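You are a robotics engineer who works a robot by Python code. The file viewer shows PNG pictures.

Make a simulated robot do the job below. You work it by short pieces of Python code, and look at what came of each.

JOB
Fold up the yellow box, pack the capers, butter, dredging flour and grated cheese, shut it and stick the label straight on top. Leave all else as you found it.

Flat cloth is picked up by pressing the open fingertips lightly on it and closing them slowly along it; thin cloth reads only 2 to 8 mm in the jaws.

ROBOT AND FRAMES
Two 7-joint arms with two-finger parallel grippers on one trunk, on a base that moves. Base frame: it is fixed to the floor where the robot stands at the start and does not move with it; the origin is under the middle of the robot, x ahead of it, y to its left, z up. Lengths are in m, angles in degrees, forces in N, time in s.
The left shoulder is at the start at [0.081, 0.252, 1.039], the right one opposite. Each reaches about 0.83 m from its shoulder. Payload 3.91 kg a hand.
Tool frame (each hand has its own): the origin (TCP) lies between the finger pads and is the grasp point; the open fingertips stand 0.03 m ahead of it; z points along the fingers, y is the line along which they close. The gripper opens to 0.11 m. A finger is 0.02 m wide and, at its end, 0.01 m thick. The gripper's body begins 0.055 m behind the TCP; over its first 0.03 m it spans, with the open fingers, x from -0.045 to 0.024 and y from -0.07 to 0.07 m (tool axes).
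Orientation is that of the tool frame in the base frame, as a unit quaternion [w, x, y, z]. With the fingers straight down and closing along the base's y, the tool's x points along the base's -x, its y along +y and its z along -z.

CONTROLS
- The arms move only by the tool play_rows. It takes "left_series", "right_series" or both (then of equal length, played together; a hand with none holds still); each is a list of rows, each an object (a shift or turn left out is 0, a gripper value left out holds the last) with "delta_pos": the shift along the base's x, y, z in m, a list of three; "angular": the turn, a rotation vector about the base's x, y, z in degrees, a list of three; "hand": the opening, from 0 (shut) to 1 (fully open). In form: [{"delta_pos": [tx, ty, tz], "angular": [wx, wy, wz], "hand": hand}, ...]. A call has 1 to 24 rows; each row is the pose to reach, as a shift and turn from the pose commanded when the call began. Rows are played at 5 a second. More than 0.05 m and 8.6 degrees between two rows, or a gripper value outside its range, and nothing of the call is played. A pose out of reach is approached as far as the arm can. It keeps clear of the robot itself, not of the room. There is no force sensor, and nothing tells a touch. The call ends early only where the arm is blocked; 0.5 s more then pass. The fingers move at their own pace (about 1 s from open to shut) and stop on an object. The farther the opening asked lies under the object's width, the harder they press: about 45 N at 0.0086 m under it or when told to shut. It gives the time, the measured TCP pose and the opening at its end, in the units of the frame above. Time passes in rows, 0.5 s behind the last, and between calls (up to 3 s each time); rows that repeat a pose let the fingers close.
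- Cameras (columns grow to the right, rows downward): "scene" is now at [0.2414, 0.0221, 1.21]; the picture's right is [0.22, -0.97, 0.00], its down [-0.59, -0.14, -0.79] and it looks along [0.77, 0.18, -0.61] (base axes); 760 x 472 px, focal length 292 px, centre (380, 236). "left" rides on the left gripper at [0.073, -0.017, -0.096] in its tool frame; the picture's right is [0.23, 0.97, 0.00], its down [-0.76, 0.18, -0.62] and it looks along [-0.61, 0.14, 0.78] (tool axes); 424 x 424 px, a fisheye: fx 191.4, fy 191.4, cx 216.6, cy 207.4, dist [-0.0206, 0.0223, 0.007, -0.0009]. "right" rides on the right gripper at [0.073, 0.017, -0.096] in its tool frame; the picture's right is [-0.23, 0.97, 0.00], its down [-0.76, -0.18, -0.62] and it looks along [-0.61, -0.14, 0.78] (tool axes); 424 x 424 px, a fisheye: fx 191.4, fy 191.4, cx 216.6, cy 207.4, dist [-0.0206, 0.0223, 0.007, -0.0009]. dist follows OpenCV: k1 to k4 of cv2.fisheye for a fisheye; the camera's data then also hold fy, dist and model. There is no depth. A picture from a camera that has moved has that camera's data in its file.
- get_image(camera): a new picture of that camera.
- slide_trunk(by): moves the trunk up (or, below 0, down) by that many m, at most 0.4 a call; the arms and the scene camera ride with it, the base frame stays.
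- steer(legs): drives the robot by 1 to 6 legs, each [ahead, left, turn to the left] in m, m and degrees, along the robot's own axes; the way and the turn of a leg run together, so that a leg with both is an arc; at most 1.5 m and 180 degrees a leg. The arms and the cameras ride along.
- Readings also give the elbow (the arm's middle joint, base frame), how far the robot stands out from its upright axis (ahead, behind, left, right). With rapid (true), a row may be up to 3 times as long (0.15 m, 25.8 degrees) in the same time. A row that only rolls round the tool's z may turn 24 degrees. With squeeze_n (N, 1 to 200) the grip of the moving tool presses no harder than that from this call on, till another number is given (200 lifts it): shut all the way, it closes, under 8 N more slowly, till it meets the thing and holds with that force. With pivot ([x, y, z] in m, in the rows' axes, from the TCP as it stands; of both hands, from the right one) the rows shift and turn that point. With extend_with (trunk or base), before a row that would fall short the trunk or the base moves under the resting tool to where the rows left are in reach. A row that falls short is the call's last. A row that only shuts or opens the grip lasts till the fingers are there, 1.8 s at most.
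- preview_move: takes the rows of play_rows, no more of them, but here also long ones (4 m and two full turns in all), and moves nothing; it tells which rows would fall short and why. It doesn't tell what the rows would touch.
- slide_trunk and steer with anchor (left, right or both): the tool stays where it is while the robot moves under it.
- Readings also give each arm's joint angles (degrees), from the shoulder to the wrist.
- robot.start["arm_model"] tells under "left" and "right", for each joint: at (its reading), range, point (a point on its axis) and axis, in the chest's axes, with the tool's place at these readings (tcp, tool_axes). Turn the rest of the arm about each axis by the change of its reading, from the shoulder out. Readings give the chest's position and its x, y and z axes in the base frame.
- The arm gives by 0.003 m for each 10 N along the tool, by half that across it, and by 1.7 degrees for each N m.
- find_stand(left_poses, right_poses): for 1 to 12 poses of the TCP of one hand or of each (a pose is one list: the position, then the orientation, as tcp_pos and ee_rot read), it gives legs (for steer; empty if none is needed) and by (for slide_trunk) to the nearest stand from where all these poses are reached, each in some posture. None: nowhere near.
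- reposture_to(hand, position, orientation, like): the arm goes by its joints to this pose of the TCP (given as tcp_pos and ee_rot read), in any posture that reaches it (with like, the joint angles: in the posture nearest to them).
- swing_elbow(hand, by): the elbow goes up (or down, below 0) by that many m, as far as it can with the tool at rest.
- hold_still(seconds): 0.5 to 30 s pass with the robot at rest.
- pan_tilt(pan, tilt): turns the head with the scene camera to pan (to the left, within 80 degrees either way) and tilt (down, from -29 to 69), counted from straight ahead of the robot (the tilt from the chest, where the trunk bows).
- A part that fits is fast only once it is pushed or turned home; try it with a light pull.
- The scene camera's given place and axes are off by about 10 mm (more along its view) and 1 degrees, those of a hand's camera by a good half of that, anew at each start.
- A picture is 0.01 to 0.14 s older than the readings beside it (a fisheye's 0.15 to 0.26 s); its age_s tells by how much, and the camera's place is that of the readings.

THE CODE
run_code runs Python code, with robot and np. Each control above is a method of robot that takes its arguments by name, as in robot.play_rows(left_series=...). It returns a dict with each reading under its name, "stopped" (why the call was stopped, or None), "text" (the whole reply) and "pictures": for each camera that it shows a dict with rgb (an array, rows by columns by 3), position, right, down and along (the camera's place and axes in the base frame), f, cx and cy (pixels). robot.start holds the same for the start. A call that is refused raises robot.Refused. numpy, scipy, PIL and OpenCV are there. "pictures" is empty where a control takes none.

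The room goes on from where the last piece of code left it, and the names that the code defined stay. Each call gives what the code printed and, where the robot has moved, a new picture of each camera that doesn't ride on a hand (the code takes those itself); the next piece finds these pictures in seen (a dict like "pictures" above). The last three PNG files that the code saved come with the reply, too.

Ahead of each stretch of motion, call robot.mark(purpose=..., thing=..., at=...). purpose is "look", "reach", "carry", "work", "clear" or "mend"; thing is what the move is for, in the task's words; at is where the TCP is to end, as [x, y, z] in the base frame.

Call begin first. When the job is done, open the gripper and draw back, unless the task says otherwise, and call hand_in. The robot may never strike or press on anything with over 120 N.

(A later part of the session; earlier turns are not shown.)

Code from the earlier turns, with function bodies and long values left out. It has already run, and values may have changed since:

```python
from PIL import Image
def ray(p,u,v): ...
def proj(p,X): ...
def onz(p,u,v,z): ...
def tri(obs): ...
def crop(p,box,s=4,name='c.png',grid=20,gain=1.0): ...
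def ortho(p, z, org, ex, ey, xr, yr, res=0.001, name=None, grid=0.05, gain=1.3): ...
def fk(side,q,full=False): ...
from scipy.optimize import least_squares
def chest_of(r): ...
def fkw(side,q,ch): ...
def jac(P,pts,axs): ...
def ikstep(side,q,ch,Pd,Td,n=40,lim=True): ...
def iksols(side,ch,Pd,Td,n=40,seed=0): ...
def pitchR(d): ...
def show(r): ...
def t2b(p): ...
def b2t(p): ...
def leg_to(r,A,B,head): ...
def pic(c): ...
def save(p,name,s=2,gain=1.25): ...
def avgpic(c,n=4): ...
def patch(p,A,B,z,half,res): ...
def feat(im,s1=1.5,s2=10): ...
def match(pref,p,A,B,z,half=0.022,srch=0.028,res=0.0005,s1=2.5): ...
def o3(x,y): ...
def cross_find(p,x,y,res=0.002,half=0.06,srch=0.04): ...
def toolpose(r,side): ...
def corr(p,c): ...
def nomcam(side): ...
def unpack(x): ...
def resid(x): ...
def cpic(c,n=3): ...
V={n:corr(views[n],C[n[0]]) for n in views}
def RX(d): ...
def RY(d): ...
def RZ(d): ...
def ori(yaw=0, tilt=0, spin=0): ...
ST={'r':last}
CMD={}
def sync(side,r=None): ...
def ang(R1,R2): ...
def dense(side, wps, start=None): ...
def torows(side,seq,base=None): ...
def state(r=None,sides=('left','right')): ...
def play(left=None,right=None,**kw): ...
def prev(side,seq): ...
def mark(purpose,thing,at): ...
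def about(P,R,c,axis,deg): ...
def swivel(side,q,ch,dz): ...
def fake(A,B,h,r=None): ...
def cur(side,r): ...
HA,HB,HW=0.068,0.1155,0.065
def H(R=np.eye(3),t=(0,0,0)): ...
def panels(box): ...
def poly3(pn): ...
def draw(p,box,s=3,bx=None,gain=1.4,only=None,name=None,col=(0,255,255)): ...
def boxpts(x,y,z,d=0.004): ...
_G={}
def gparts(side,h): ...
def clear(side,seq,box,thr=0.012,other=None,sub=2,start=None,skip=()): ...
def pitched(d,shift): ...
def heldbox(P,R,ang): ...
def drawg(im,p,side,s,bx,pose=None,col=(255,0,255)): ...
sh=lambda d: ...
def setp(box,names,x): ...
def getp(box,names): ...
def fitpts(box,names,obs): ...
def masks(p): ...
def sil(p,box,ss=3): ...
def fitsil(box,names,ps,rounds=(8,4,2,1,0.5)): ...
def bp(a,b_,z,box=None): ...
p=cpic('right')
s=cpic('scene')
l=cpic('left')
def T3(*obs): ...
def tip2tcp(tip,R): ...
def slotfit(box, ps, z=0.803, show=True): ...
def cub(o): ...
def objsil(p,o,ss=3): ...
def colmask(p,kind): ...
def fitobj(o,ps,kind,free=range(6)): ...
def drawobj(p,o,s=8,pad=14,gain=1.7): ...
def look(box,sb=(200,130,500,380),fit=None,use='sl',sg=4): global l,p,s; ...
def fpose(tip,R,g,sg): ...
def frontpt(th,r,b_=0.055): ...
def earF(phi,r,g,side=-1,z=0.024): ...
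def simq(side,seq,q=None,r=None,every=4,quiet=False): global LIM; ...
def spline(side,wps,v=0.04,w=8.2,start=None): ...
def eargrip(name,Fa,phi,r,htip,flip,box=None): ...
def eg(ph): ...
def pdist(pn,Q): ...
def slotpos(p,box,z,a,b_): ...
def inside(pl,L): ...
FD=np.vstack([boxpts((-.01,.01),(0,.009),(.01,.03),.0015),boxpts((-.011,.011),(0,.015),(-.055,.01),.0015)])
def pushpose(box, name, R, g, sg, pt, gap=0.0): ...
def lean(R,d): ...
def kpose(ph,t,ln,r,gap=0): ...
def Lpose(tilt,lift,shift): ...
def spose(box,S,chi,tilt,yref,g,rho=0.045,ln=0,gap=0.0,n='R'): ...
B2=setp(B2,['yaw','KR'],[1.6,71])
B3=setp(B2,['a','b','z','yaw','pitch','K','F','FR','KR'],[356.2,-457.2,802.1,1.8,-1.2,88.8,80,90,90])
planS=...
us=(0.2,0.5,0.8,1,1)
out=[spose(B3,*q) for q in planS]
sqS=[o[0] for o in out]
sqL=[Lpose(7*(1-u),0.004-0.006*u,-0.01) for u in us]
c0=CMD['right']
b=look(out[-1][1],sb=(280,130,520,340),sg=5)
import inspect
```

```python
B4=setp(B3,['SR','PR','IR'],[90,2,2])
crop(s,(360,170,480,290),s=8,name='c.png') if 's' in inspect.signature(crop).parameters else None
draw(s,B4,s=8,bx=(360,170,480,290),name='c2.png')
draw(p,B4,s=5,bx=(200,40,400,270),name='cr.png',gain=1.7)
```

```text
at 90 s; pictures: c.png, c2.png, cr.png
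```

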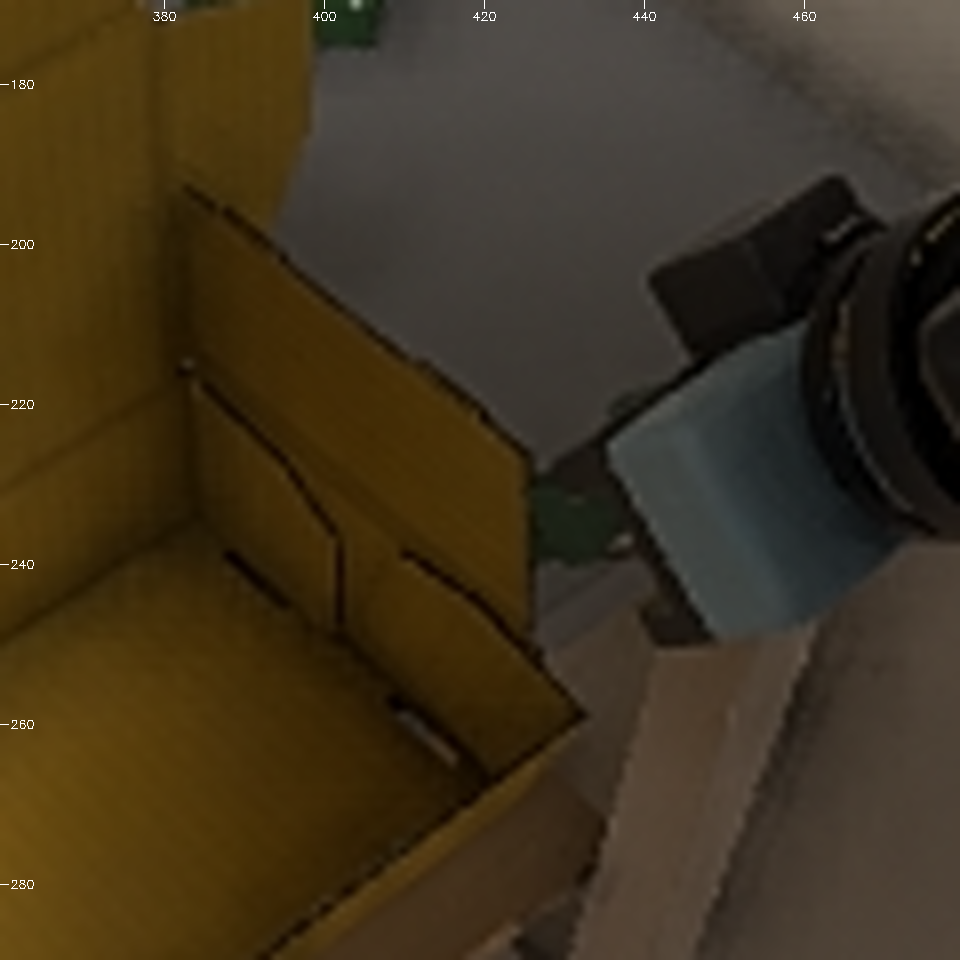

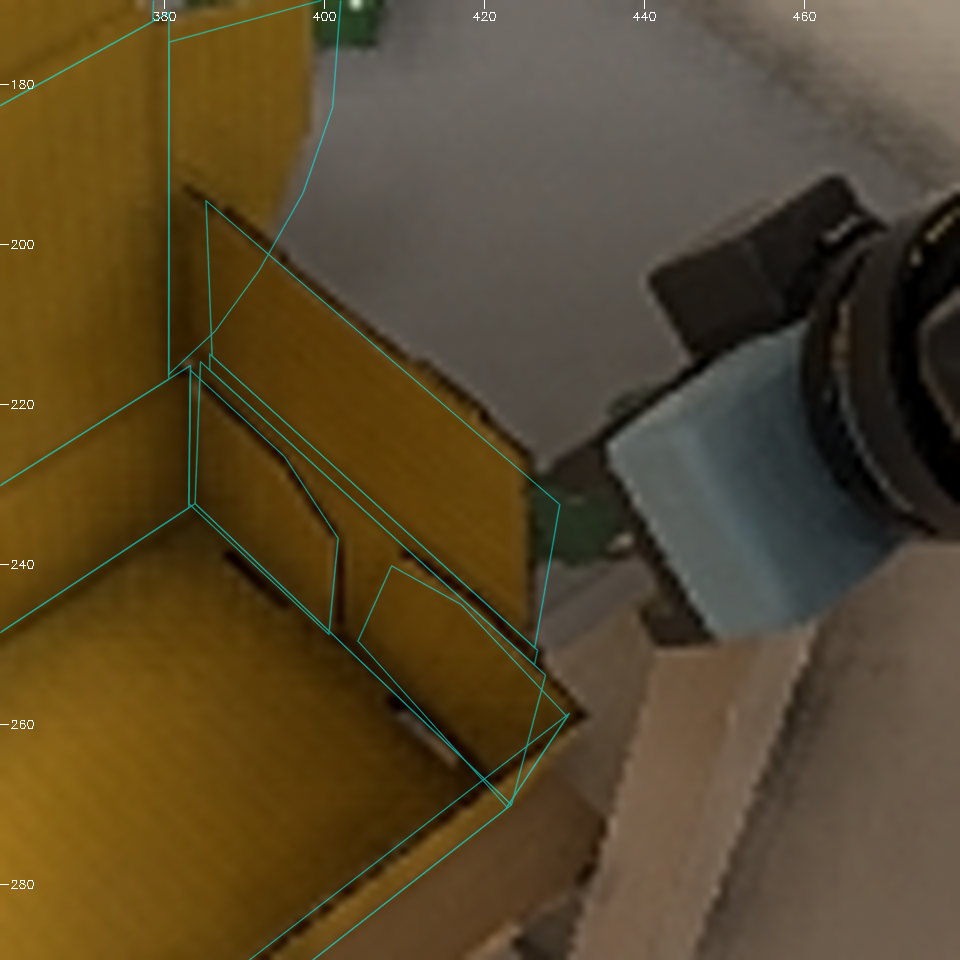

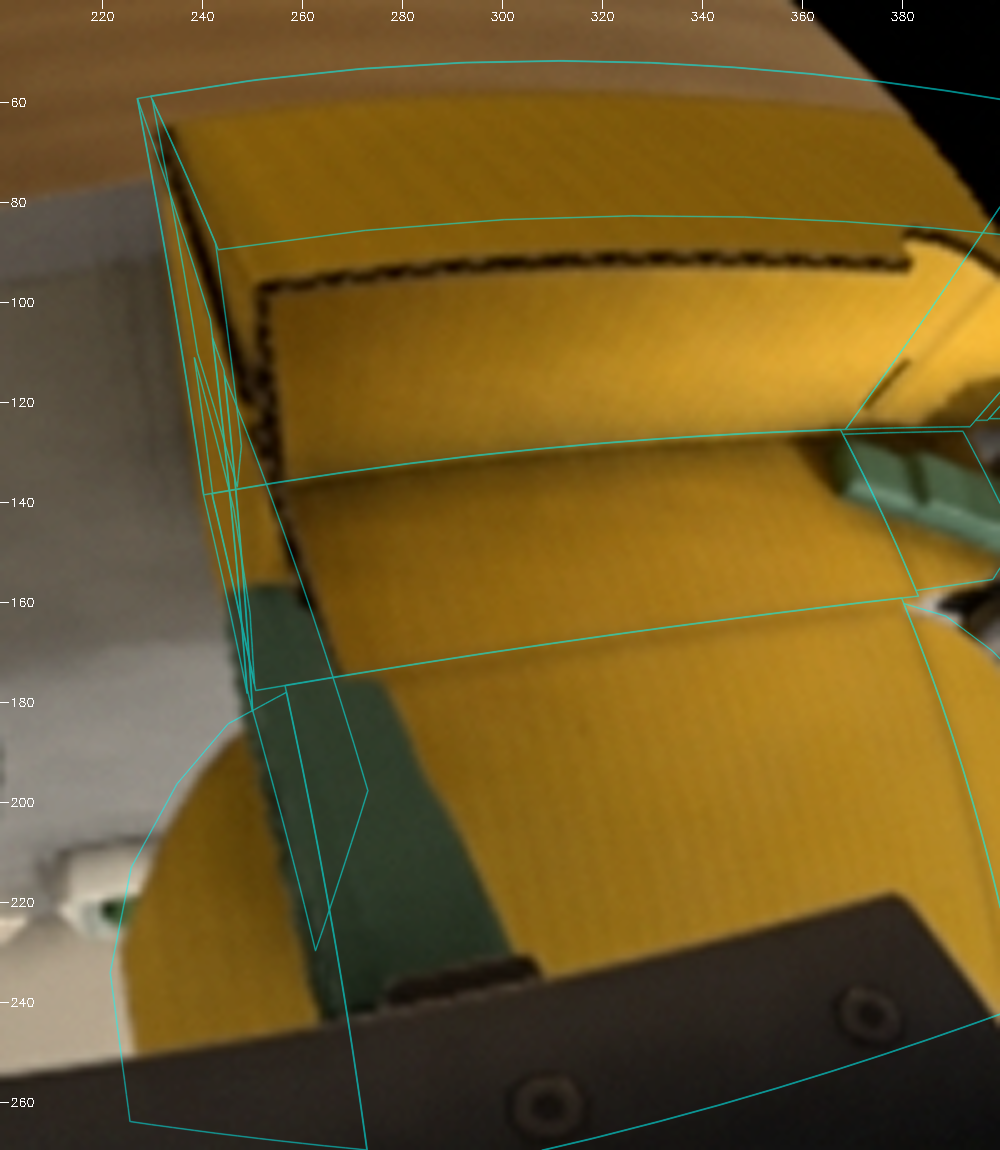

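```python
def fitg(box,names,obs,tie=None):
    # obs: (pic, panel, (x,y,z) in the panel, uv)
    def mk(x):
        b=setp(box,names,x)
        return tie(b) if tie else b
    def f(x):
        pn=panels(mk(x)); return np.concatenate([proj(p,t2b(pn[k][0][:3,:3]@np.array(q)+pn[k][0][:3,3]))[0]-np.array(uv) for p,k,q,uv in obs])
    so=least_squares(f,getp(box,names),loss='soft_l1'); print(dict(zip(names,np.round(so.x,1).tolist())),'res',np.round(so.fun,1)); return mk(so.x)
def tieR(b):
    b['ang']['PR']=b['ang']['IR']
    b['c'][2]=0.8015+HA*np.sin(np.radians(max(b['pitch'],0))); return b
crop(s,(290,270,380,350),s=8,name='c.png',gain=1.3)
obs=[(s,'IR',(0.064,0.063,0),(382.5,192.3)),(s,'IR',(0.064,-0.063,0),(425.7,226.7)),(s,'base',(0.0355,-0.1105,0.0015),(391.7,241.8)),(s,'base',(-0.0355,-0.1105,0.0015),(412.3,260.8)),
(s,'base',(0.0355,0.1105,0.0015),(311.3,295.7)),(s,'base',(-0.0355,0.1105,0.0015),(329.5,320.5)),(s,'F',(0.065,0.113,0),(432.3,258.8))]
print(poly3(panels(B4)['IR']))
B5=fitg(B4,['a','b','yaw','pitch','IR','F'],obs,tieR)
print(poly3(panels(B5)['IR']))
im=draw(p,B5,s=5,bx=(200,40,400,270),gain=1.7); drawg(im,p,'right',5,(200,40,400,270)); save(im,'cr.png') if 0 else Image.fromarray(im).save('cr.png')
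im=draw(s,B5,s=8,bx=(360,170,480,290)); drawg(im,s,'right',8,(360,170,480,290)); Image.fromarray(im).save('c2.png')
```

```text
[[ 0.2953 -0.5744  0.8738]
 [ 0.2939 -0.57    0.9376]
 [ 0.4198 -0.566   0.9402]
 [ 0.4212 -0.5705  0.8764]]
{'a': 355.8, 'b': -457.0, 'yaw': 0.9, 'pitch': 3.6, 'IR': 2.1, 'F': 72.0} res [ 0.   0.3  0.2  0.1  0.1 -0.   0.  -0.4 -0.5  0.1 -0.3  0.1  0.4 -0.3]
[[ 0.2994 -0.5732  0.8826]
 [ 0.3033 -0.5686  0.9463]
 [ 0.4291 -0.5665  0.9384]
 [ 0.4251 -0.5711  0.8747]]
at 90 s; pictures: c.png, cr.png, c2.png
```

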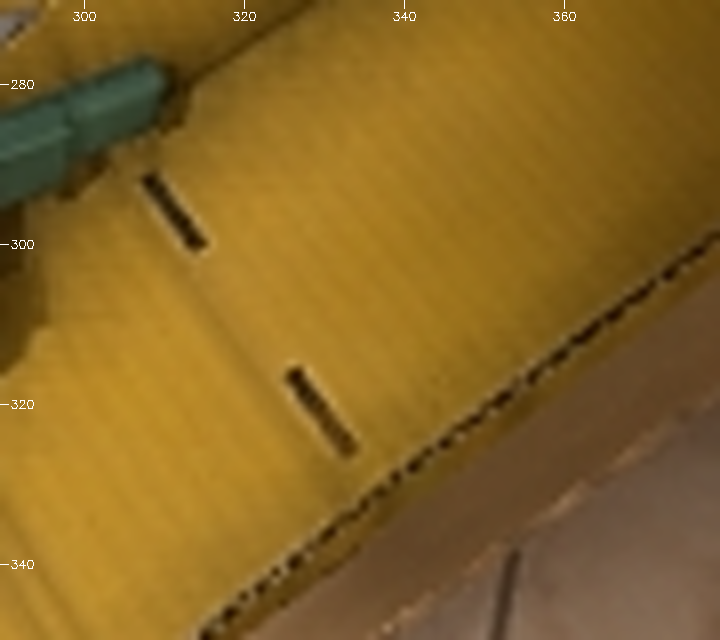

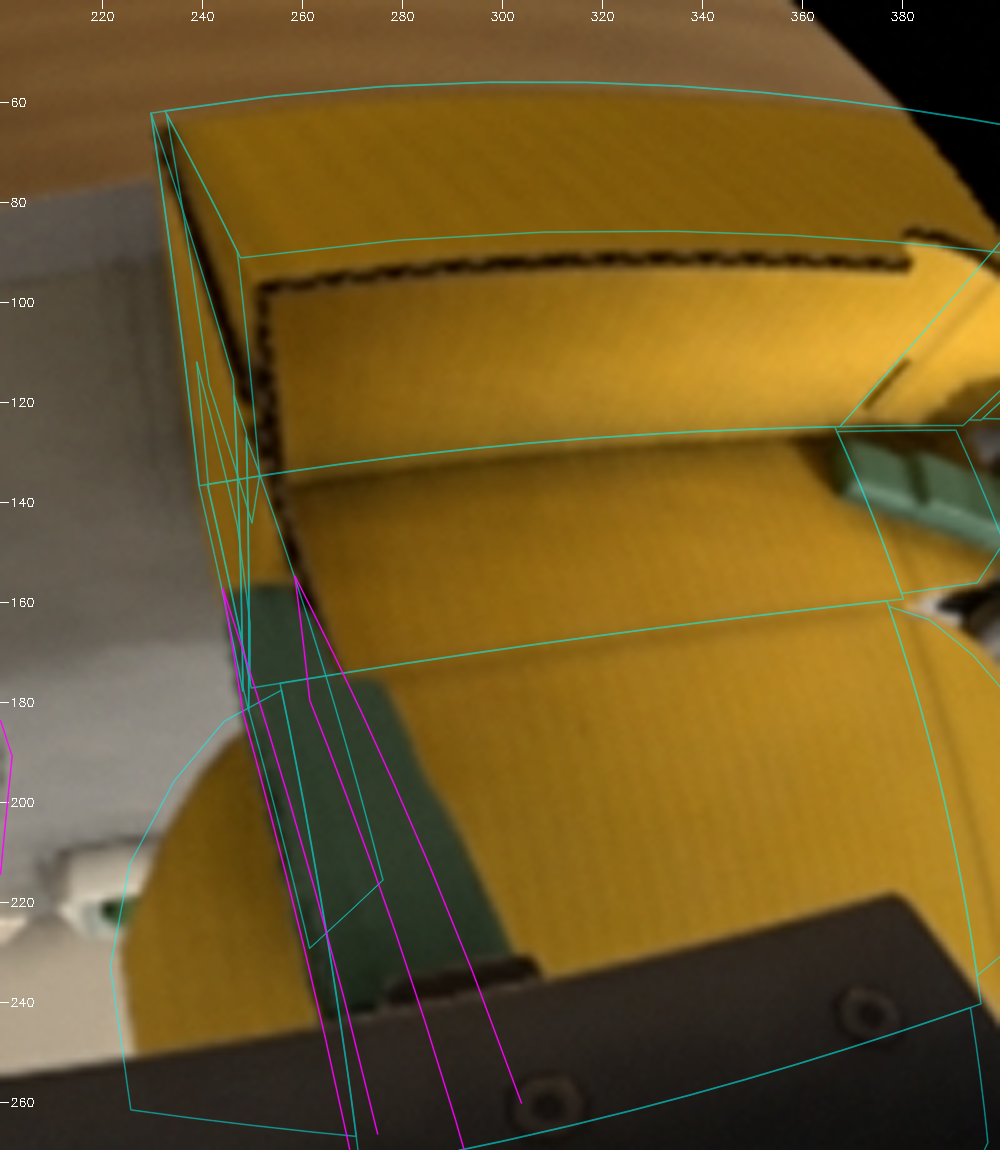

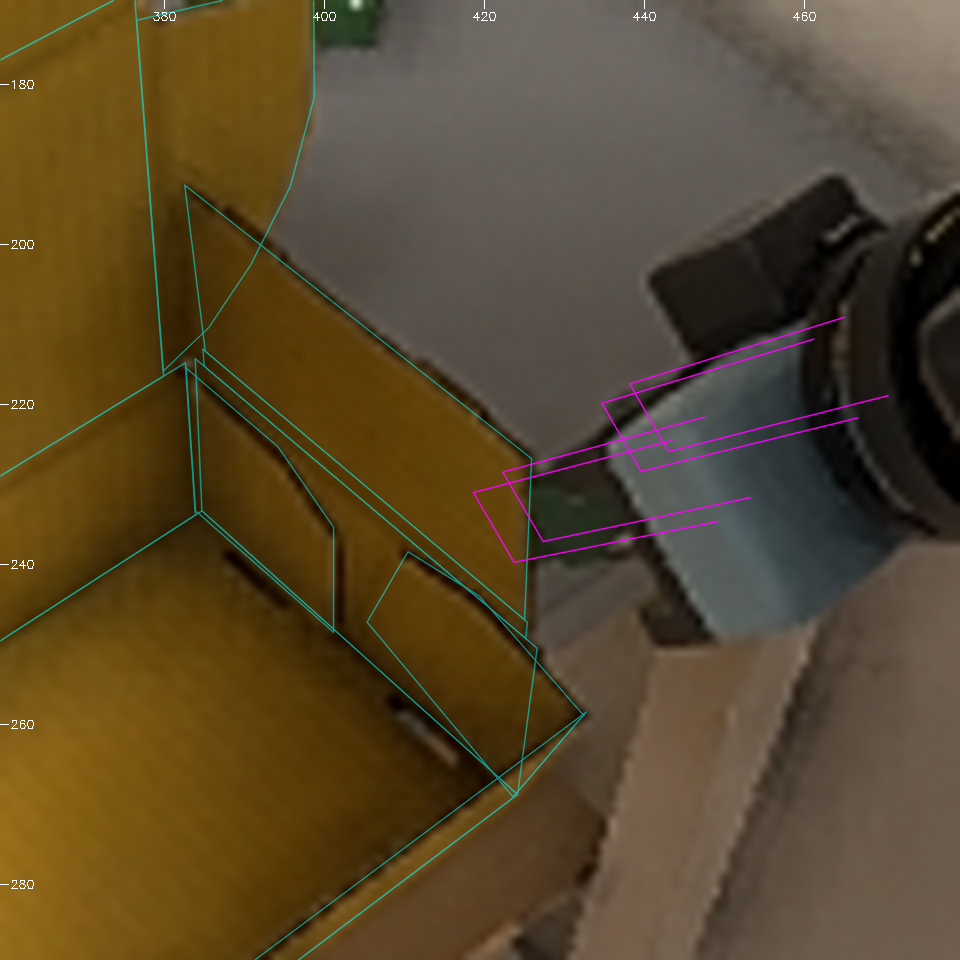

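```python
print(FD.min(0),FD.max(0),len(FD))
# where is the step on the finger?
P_,T_=toolpose(ST['r'],'right')
for uv in [(276,176),(259,157),(304,232)]:
    from scipy.optimize import least_squares as ls
    so=ls(lambda x: proj(p,P_+T_@np.array([0.01,x[0],x[1]]))[0]-np.array(uv),[0.03,0.01]); print(uv,np.round(so.x-[ST['r']['right_finger_gap']/2,0],4))
print(Lpose(3,-0.002,-0.01)[0],Lpose(0,-0.002,-0.01)[0],CMD['left'][0])
B6=setp(B5,['pitch','z','K','F'],[0,801.5,87,76])
for chi,tilt,yref,g,rho,ln in [(4,36,-.058,.036,.035,0),(15,36,-.058,.036,.035,0),(30,34,-.056,.036,.036,0),(45,28,-.045,.036,.038,0),(60,22,-.03,.036,.04,0),(75,18,-.02,.04,.04,0),(90,15,-.015,.045,.04,0),(110,15,-.015,.045,.04,0),(130,15,-.015,.04,.04,0),(150,15,-.015,.03,.04,0)]:
    q,b=spose(B6,90,chi,tilt,yref,g,rho,ln); print(chi,np.round(q[0],4))
print(CMD['right'][0])
```

```text
[-0.011  0.    -0.055] [0.011 0.015 0.03 ] 3232
(276, 176) [ 0.0137 -0.001 ]
(259, 157) [0.0096 0.0261]
(304, 232) [ 0.014 -0.043]
[ 0.4222 -0.3311  0.8328] [ 0.4206 -0.3311  0.8328] [ 0.4206 -0.3311  0.8328]
4 [ 0.2886 -0.6048  0.9263]
15 [ 0.2885 -0.5954  0.9267]
30 [ 0.2909 -0.5872  0.928 ]
45 [ 0.3035 -0.5767  0.9283]
60 [ 0.3202 -0.5654  0.9249]
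75 [ 0.3315 -0.5589  0.9166]
90 [ 0.3374 -0.5554  0.9055]
110 [ 0.3374 -0.552   0.891 ]
130 [ 0.3373 -0.5518  0.8749]
150 [ 0.3374 -0.5557  0.86  ]
[ 0.2951 -0.595   0.9327]
at 90 s; pictures: none, as the robot has not moved
```

```python
FD=np.vstack([boxpts((-.01,.01),(0,.01),(.002,.03),.002),boxpts((-.011,.011),(0,.0145),(-.055,.002),.002)])
_G['f']=np.vstack([boxpts((-.01,.01),(0,.01),(.002,.03),.003),boxpts((-.011,.011),(0,.0145),(-.055,.002),.004)])
wp=[]
for chi,tilt,yref,g,rho,ln in [(12,36,-.0615,.036,.036,0),(22,35,-.0605,.036,.036,0),(34,32,-.056,.036,.037,0),(46,27,-.046,.036,.038,0)]:
    q,b=spose(B6,90,chi,tilt,yref,g,rho,ln); wp.append(q); print(chi,np.round(q[0],4))
w0=(np.array([0.2875,-0.595,0.929]),CMD['right'][1],CMD['right'][2])
seq=[w0]+wp
Ls=[Lpose(1.5,-0.002,-0.01),Lpose(3,-0.002,-0.01)]
mark('work','yellow box: roll the right inner wall',wp[-1][0])
r=play(left=Ls+[Ls[-1]]*3,right=seq)
state()
look(setp(B6,['IR','PR'],[23,23]),sb=(330,150,500,300),sg=6)
```

```text
12 [ 0.285  -0.5974  0.9277]
22 [ 0.2862 -0.5925  0.9284]
34 [ 0.2915 -0.585   0.9293]
46 [ 0.3028 -0.5766  0.9287]
left tcp [ 0.4239 -0.3308  0.8307] err mm [ 1.8  0.3 -2.1] deg [ 0.2 -0.  -0.2] gap 0.0025 q [50.7, 28.4, -57.3, 86.2, 102.2, -31.5, 115.8] elbow [0.258 0.102 0.954]
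right tcp [ 0.3025 -0.5783  0.9294] err mm [-0.3 -1.7  0.7] deg [-0.7 -0.3  0.1] gap 0.0347 q [30.9, 22.9, -7.9, 128.3, 27.9, -105.7, 7.5] elbow [-0.026 -0.615  0.91 ]
t 91.2 stopped None out [0.535, 0.28, 0.469, 0.446] chest [-0.032 -0.22   1.21 ]
left tcp [ 0.4239 -0.3308  0.8307] err mm [ 1.8  0.3 -2.1] deg [ 0.2 -0.  -0.2] gap 0.0025 q [50.7, 28.4, -57.3, 86.2, 102.2, -31.5, 115.8] elbow [0.258 0.102 0.954]
right tcp [ 0.3025 -0.5783  0.9294] err mm [-0.3 -1.7  0.7] deg [-0.7 -0.3  0.1] gap 0.0347 q [30.9, 22.9, -7.9, 128.3, 27.9, -105.7, 7.5] elbow [-0.026 -0.615  0.91 ]
t 91.2 stopped None out [0.535, 0.28, 0.469, 0.446] chest [-0.032 -0.22   1.21 ]
at 91 s; pictures: scene, c.png, cl.png, cr.png
```

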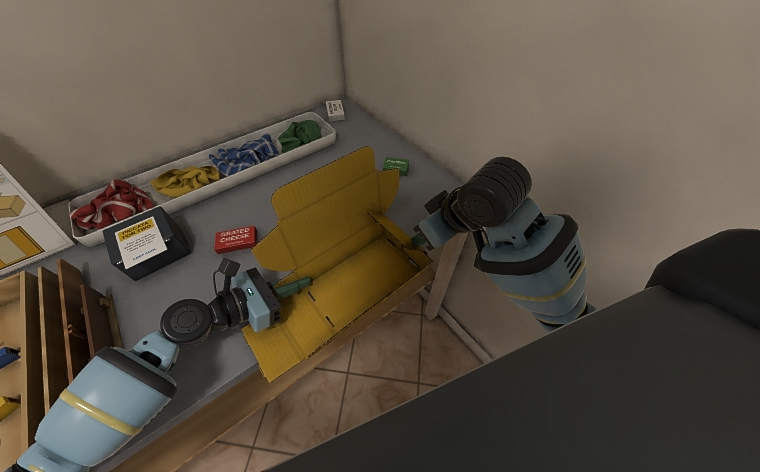

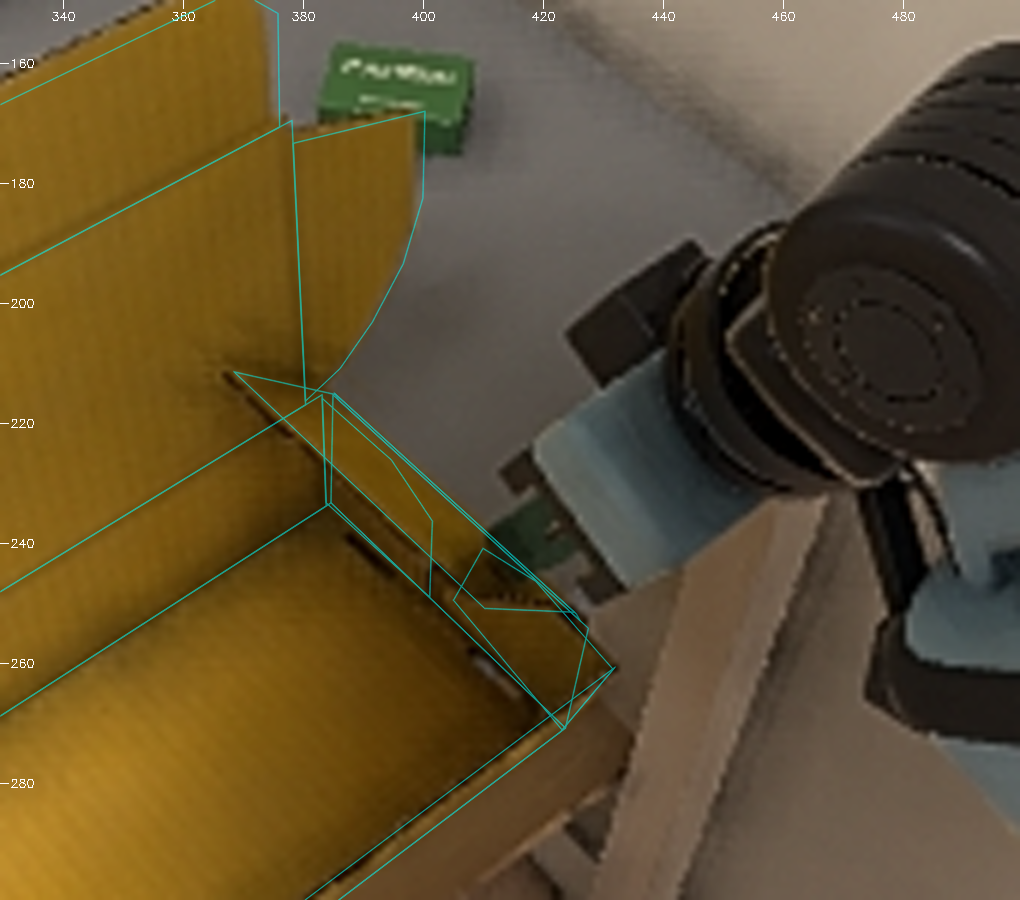

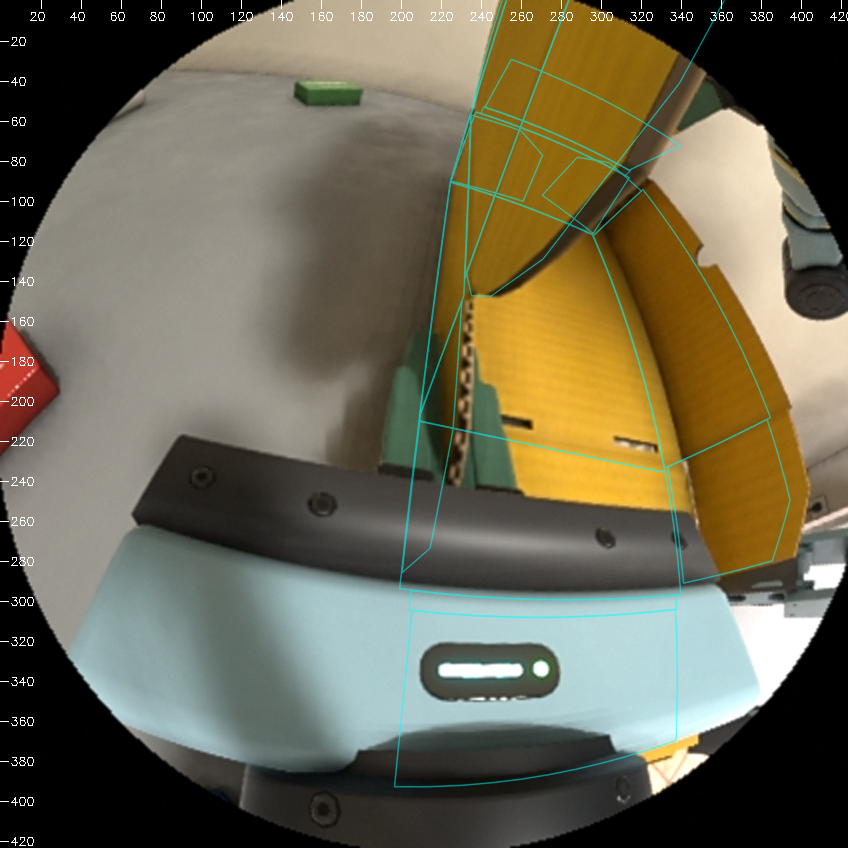

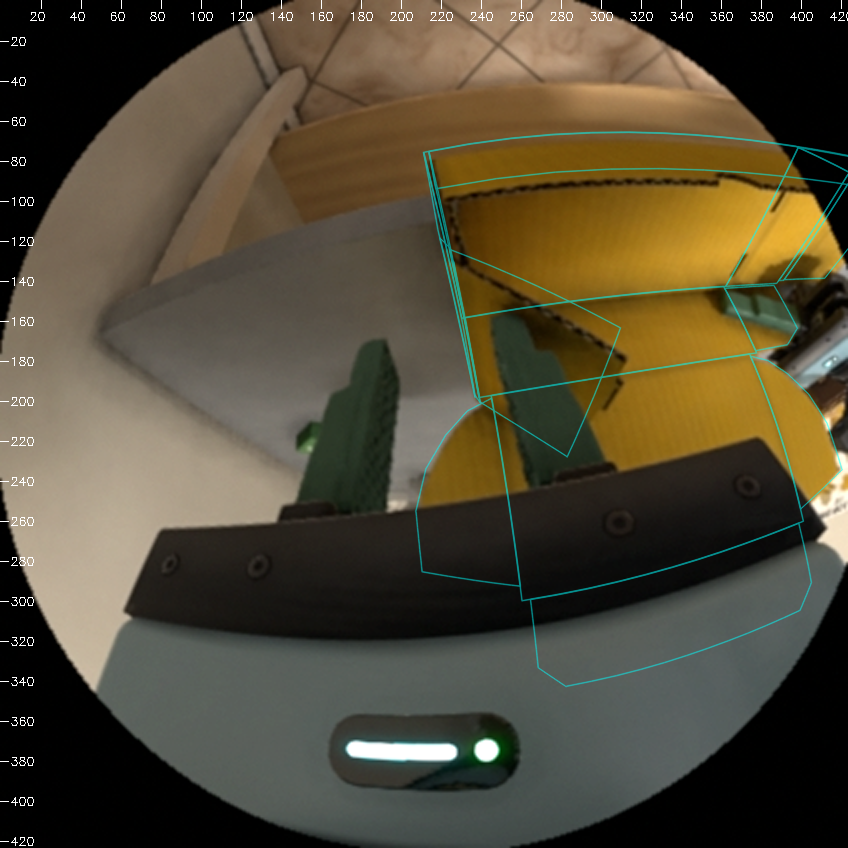

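```python
crop(s,(355,195,445,285),s=11,name='c.png',gain=1.9)
crop(s,(290,270,380,350),s=8,name='c2.png',gain=1.3)
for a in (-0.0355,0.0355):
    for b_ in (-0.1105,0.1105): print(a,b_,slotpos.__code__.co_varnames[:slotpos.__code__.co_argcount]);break
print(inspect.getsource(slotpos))
```

```text
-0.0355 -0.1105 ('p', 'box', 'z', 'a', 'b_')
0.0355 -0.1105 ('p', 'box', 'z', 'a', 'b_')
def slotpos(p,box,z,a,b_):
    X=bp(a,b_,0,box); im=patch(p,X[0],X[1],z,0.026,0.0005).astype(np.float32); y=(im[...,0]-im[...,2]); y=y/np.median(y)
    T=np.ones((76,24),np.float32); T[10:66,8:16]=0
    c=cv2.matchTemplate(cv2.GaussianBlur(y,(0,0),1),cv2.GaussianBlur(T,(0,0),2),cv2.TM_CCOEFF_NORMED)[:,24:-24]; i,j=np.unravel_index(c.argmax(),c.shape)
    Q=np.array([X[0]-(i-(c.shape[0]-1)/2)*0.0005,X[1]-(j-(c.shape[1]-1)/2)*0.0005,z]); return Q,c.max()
at 91 s; pictures: c.png, c2.png
```

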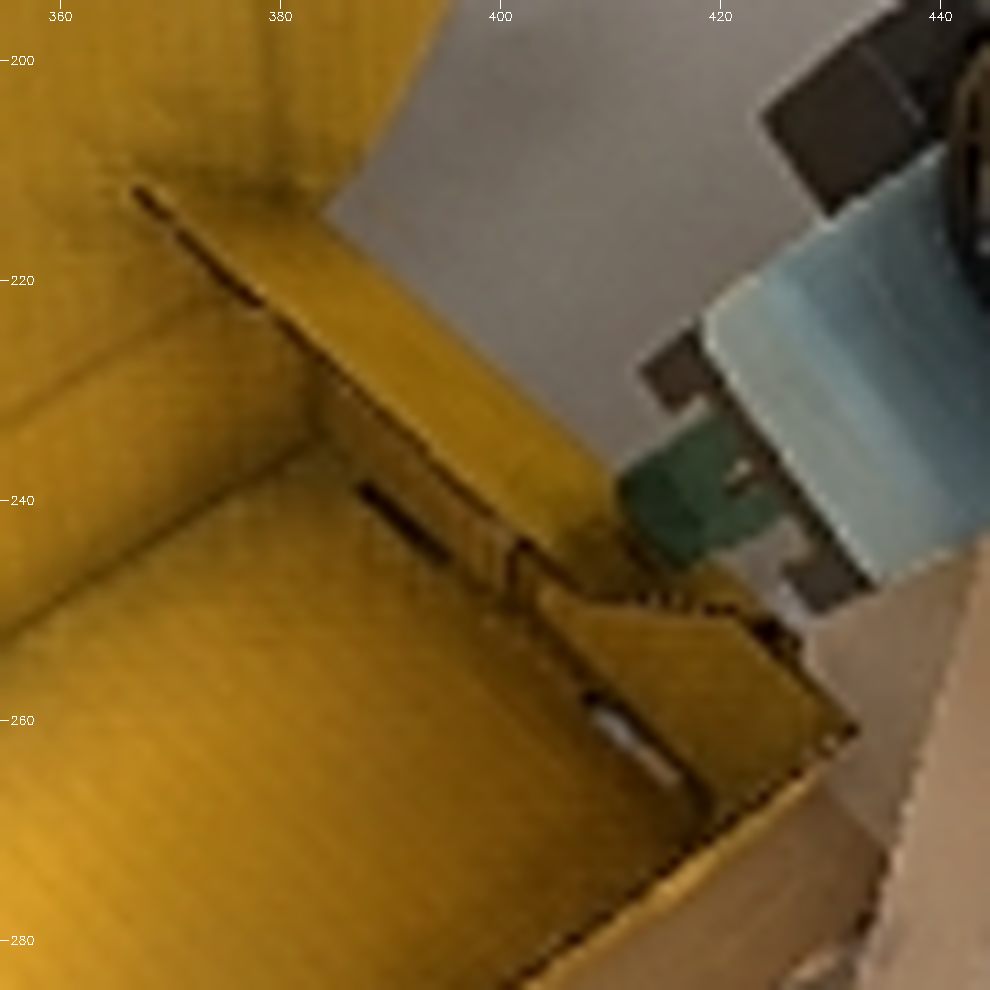

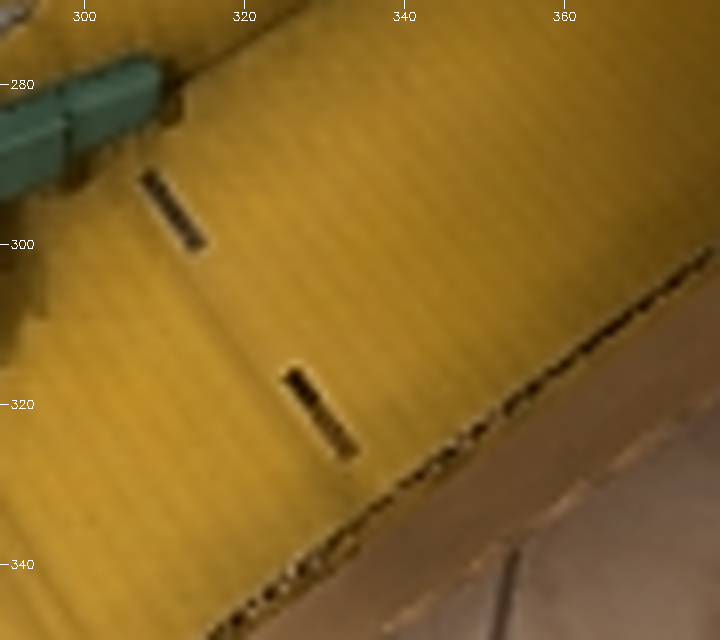

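```python
obs=[(s,'IR',(0.064,0.063,0),(366.8,211.8)),(s,'IR',(0.064,-0.063,0),(409,249.3)),(s,'base',(0.0355,-0.1105,0.0015),(391.5,242.2)),(s,'base',(-0.0355,-0.1105,0.0015),(412.1,261.6)),
(s,'base',(0.0355,0.1105,0.0015),(311.1,295.7)),(s,'base',(-0.0355,0.1105,0.0015),(329.5,321.2)),(s,'F',(0.065,0.113,0),(432.3,261)),(s,'SR',(0.066,-0.068,0),(427,253.5))]
B5=fitg(setp(B6,['pitch'],[1]),['a','b','yaw','pitch','IR','F'],obs,tieR)
im=draw(p,B5,s=5,bx=(200,60,400,270),gain=1.7); drawg(im,p,'right',5,(200,60,400,270)); Image.fromarray(im).save('cr.png')
im=draw(s,B5,s=8,bx=(350,180,470,290),gain=1.8); drawg(im,s,'right',8,(350,180,470,290)); Image.fromarray(im).save('c2.png')
```

```text
{'a': 355.6, 'b': -455.6, 'yaw': 0.7, 'pitch': 2.9, 'IR': 562.5, 'F': 70.6} res [ 2.4  1.1  0.9  0.3 -0.   0.1 -0.2 -0.4 -0.9  0.3 -1.1 -0.   0.6 -0.5 -0.7 -1.7]
at 91 s; pictures: cr.png, c2.png
```

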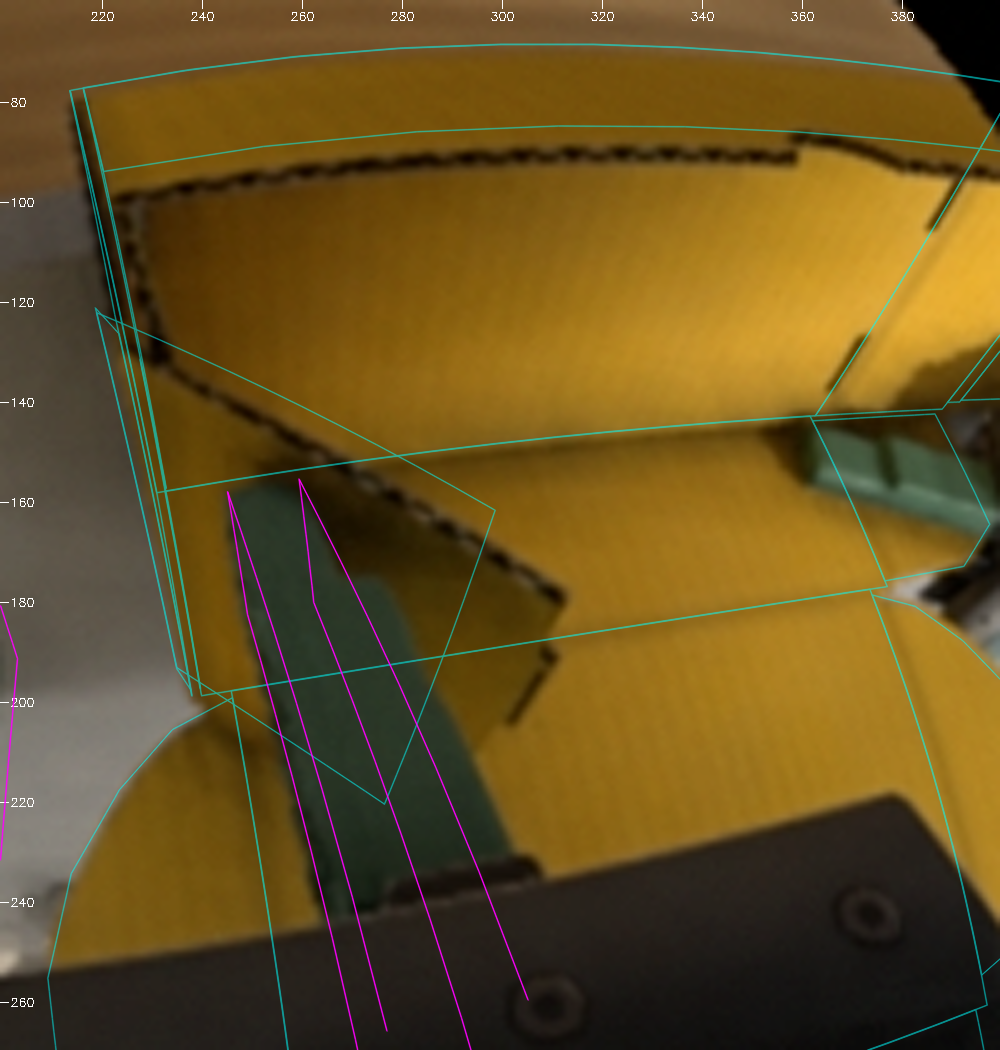

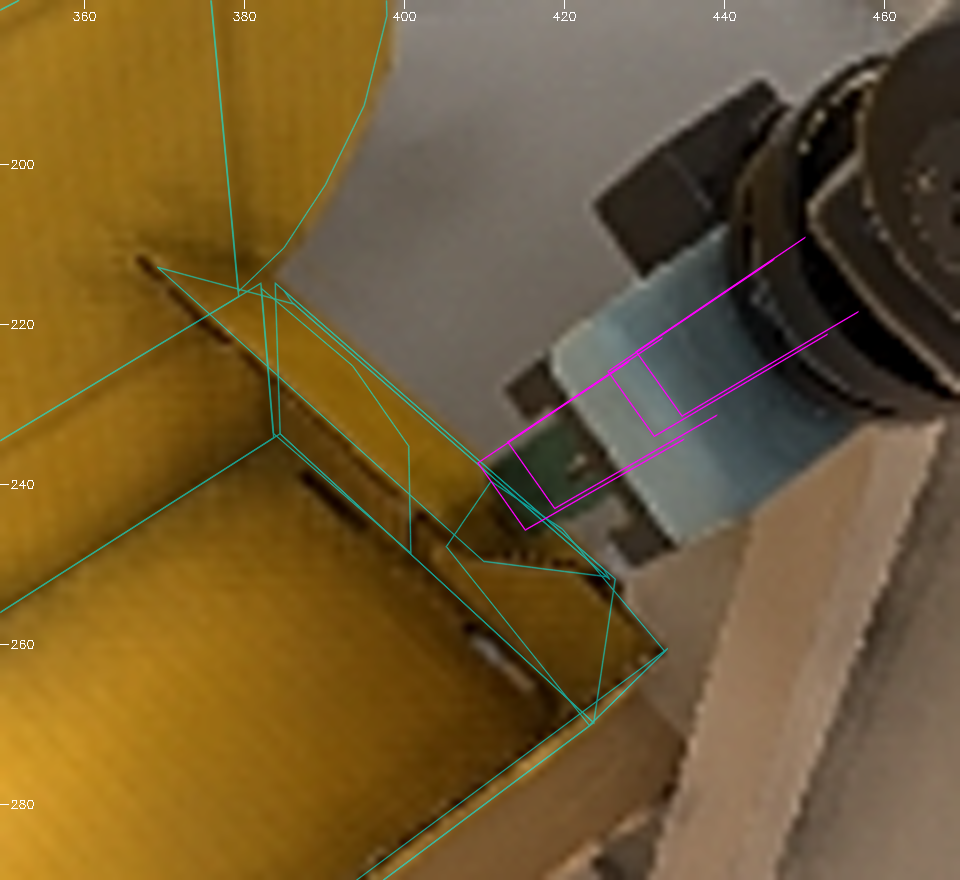

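```python
B5=fitg(setp(B6,['pitch','IR','PR'],[1,23,23]),['a','b','yaw','pitch','IR','F'],obs,tieR)
B6=setp(B5,['pitch','z','K','F'],[0,801.5,90,85]); Y=0.9
def rollpose(box,chi,tilt,yref,rho,og,n='R',ln=0):
    sg=1 if n=='R' else -1; g=0.04
    for it in range(4):
        q,b=spose(box,90,chi,tilt,yref,g,rho,ln,n=n)
        tip=q[0]+q[1]@np.array([0,-sg*g/2,0.03]); bb=(RZ(-box['yaw'])@(tip-box['c']))[1]
        g+= sg*bb+(HB+0.0015+og)
    return spose(box,90,chi,tilt,yref,g,rho,ln,n=n)
wp=[];bs=[]
for chi,tilt,yref,rho,og in [(60,26,-.036,.039,.014),(75,25,-.027,.041,.009),(90,24,-.02,.042,.006),(105,24,-.018,.042,.004),(120,24,-.018,.040,.002),(135,24,-.018,.038,.001),(150,24,-.018,.037,.0005)]:
    q,b=rollpose(B6,chi,tilt,yref,rho,og); wp.append(q); bs.append(b); print(chi,np.round(q[0],4),round(q[2]*.11,4),'tip z',round((q[0]+q[1][:,2]*.03)[2],4))
simq('right',wp,every=2); clear('right',wp,bs,thr=0.004,sub=1)
```

```text
{'a': 356.0, 'b': -456.8, 'yaw': 0.9, 'pitch': 1.1, 'IR': 23.7, 'F': 73.1} res [ 0.5 -0.5 -0.2  0.6  0.1 -0.1 -0.1 -0.1 -0.4  0.2 -0.3  0.2  0.3 -0.3  0.1 -0.5]
60 [ 0.313  -0.5685  0.9245] 0.04 tip z 0.8976
75 [ 0.3222 -0.5607  0.9169] 0.0453 tip z 0.8897
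90 [ 0.3294 -0.5555  0.9054] 0.0495 tip z 0.878
105 [ 0.3314 -0.5529  0.8942] 0.0506 tip z 0.8668
120 [ 0.3314 -0.5528  0.8826] 0.0469 tip z 0.8552
135 [ 0.3314 -0.5547  0.8717] 0.041 tip z 0.8443
150 [ 0.3314 -0.5582  0.8618] 0.033 tip z 0.8344
1 [ 0.322 -0.561  0.917] [  37.   29.  -19.  124.   31. -102.   18.] elbow [-0.01 -0.64  0.93] wrist [ 0.24 -0.56  1.09] 
3 [ 0.331 -0.553  0.894] [ 36.  27. -21. 120.  29. -99.  17.] elbow [-0.01 -0.64  0.92] wrist [ 0.25 -0.55  1.07] 
5 [ 0.331 -0.555  0.872] [ 34.  27. -22. 118.  28. -95.  16.] elbow [-0.02 -0.63  0.92] wrist [ 0.25 -0.56  1.05] 
6 [ 0.331 -0.558  0.862] [ 33.  28. -22. 117.  28. -94.  16.] elbow [-0.02 -0.63  0.92] wrist [ 0.25 -0.56  1.04] 
elbow most right -0.65
0 [ 0.313 -0.569  0.925] f+:IR -0
1 [ 0.322 -0.561  0.917] f+:IR -0
2 [ 0.329 -0.556  0.905] f+:IR 0
3 [ 0.331 -0.553  0.894] f+:IR -0 f-:SR 4
4 [ 0.331 -0.553  0.883] f+:IR -0 f-:SR 2 f-:PR 2
5 [ 0.331 -0.555  0.872] f+:IR -0 f-:FR 3 f-:SR 1 f-:PR 1
6 [ 0.331 -0.558  0.862] f+:IR -0 f-:FR 3 f-:SR 0 f-:PR 1
at 91 s; pictures: none, as the robot has not moved
```

```python
wp=[];bs=[]
for chi,tilt,yref,rho,og in [(60,26,-.038,.039,.016),(75,25,-.031,.041,.014),(90,24,-.025,.042,.012),(103,24,-.022,.042,.010),(114,24,-.021,.041,.007),(125,24,-.021,.040,.004),(135,24,-.021,.039,.002)]:
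    q,b=rollpose(B6,chi,tilt,yref,rho,og); wp.append(q); bs.append(b)
Ls=[Lpose(t,-0.001,-0.011) for t in (3,2.5,2,1,0,0,0)]
mark('work','yellow box: roll the right inner wall',wp[-1][0])
r=play(left=Ls,right=wp)
look(bs[-1],sb=(330,180,470,300),sg=7)
```

```text
left tcp [ 0.4206 -0.3295  0.8358] err mm [1.  1.7 2. ] deg [0.3 0.4 0.5] gap 0.0025 q [50.5, 28.8, -57.8, 87.4, 100.0, -29.5, 116.0] elbow [0.259 0.107 0.952]
right tcp [ 0.3271 -0.5543  0.8912] err mm [-1.3  0.6 20.2] deg [ 1.1 -1.3  0.2] gap 0.0432 q [31.9, 19.7, -13.4, 120.3, 24.2, -100.8, 8.4] elbow [-0.014 -0.595  0.903]
t 93.0 stopped None out [0.53, 0.28, 0.471, 0.424] chest [-0.035 -0.217  1.211]
at 93 s; pictures: scene, c.png, cl.png, cr.png
```

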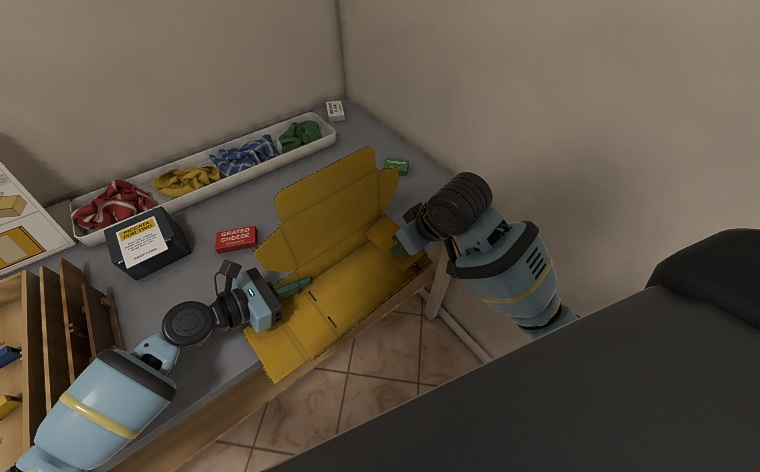

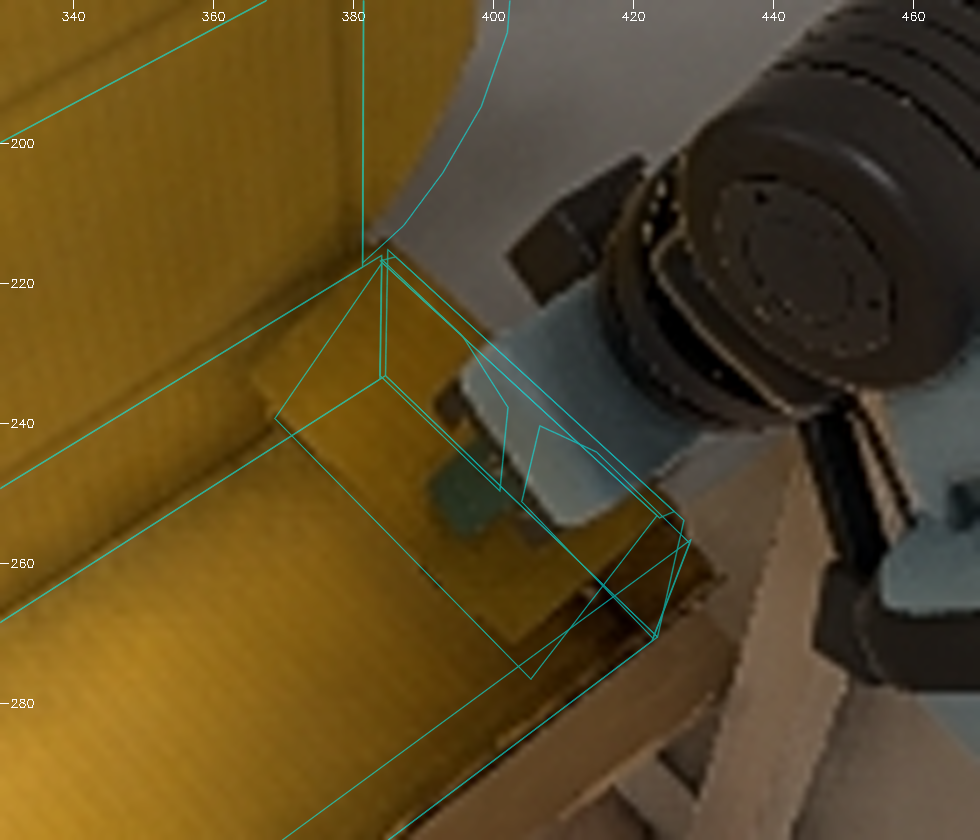

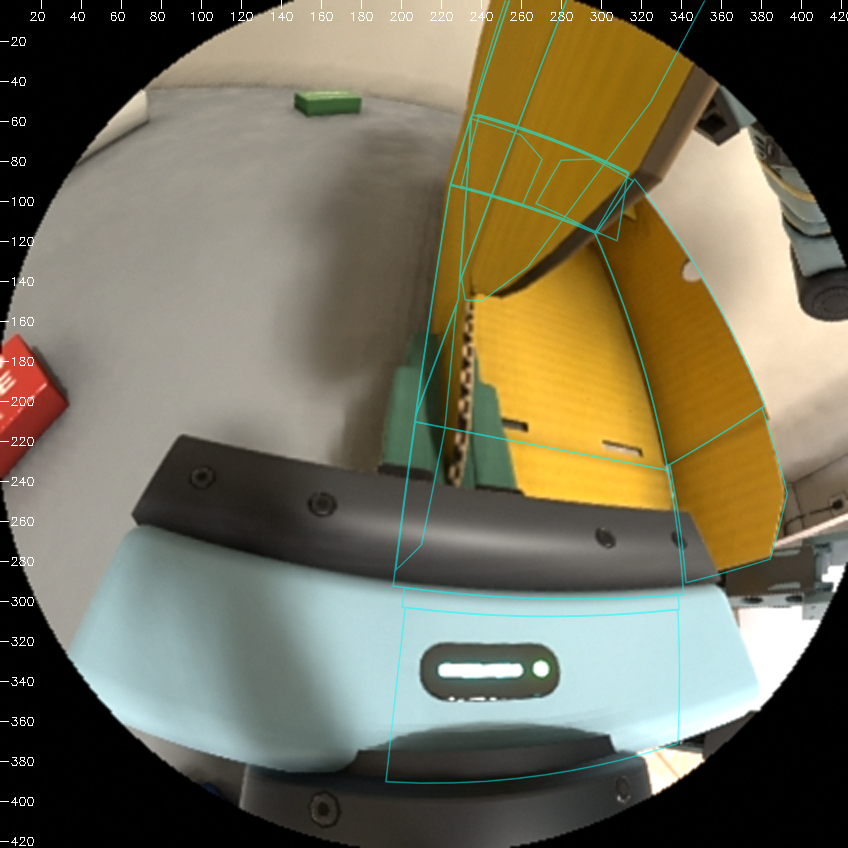

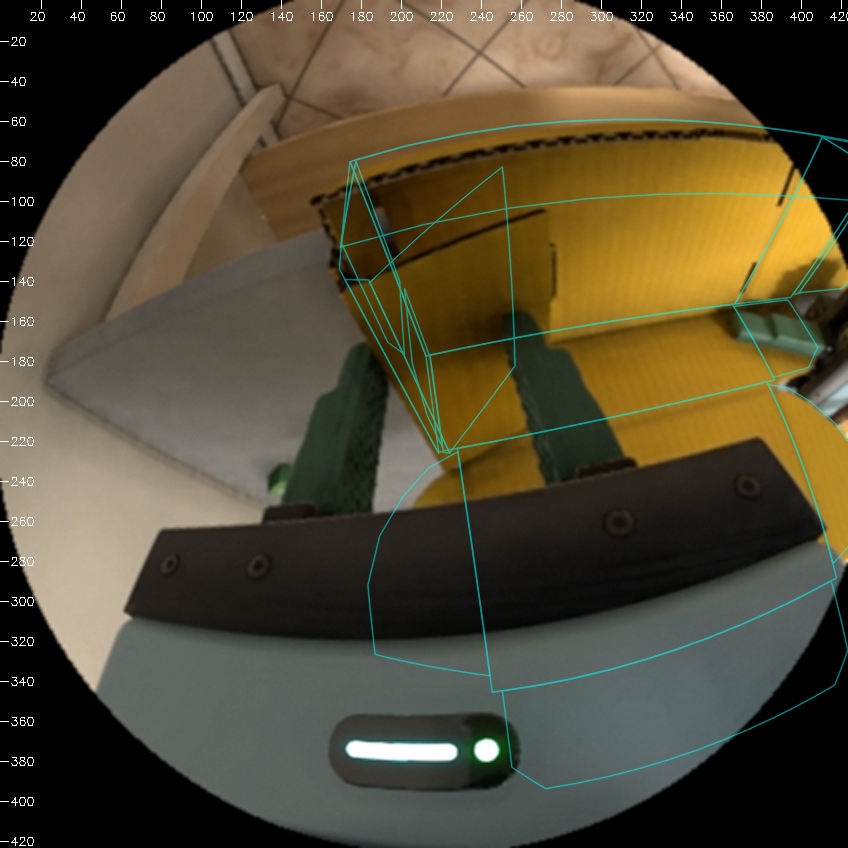

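```python
V['blk_s']=s;V['blk_r']=p;V['blk_l']=l
crop(s,(355,195,445,285),s=11,name='c.png',gain=2.2)
crop(p,(140,70,300,250),s=6,name='cr.png',gain=2.0)
crop(l,(270,40,400,170),s=7,name='cl.png',gain=1.7)
```

```text
at 93 s; pictures: c.png, cr.png, cl.png
```

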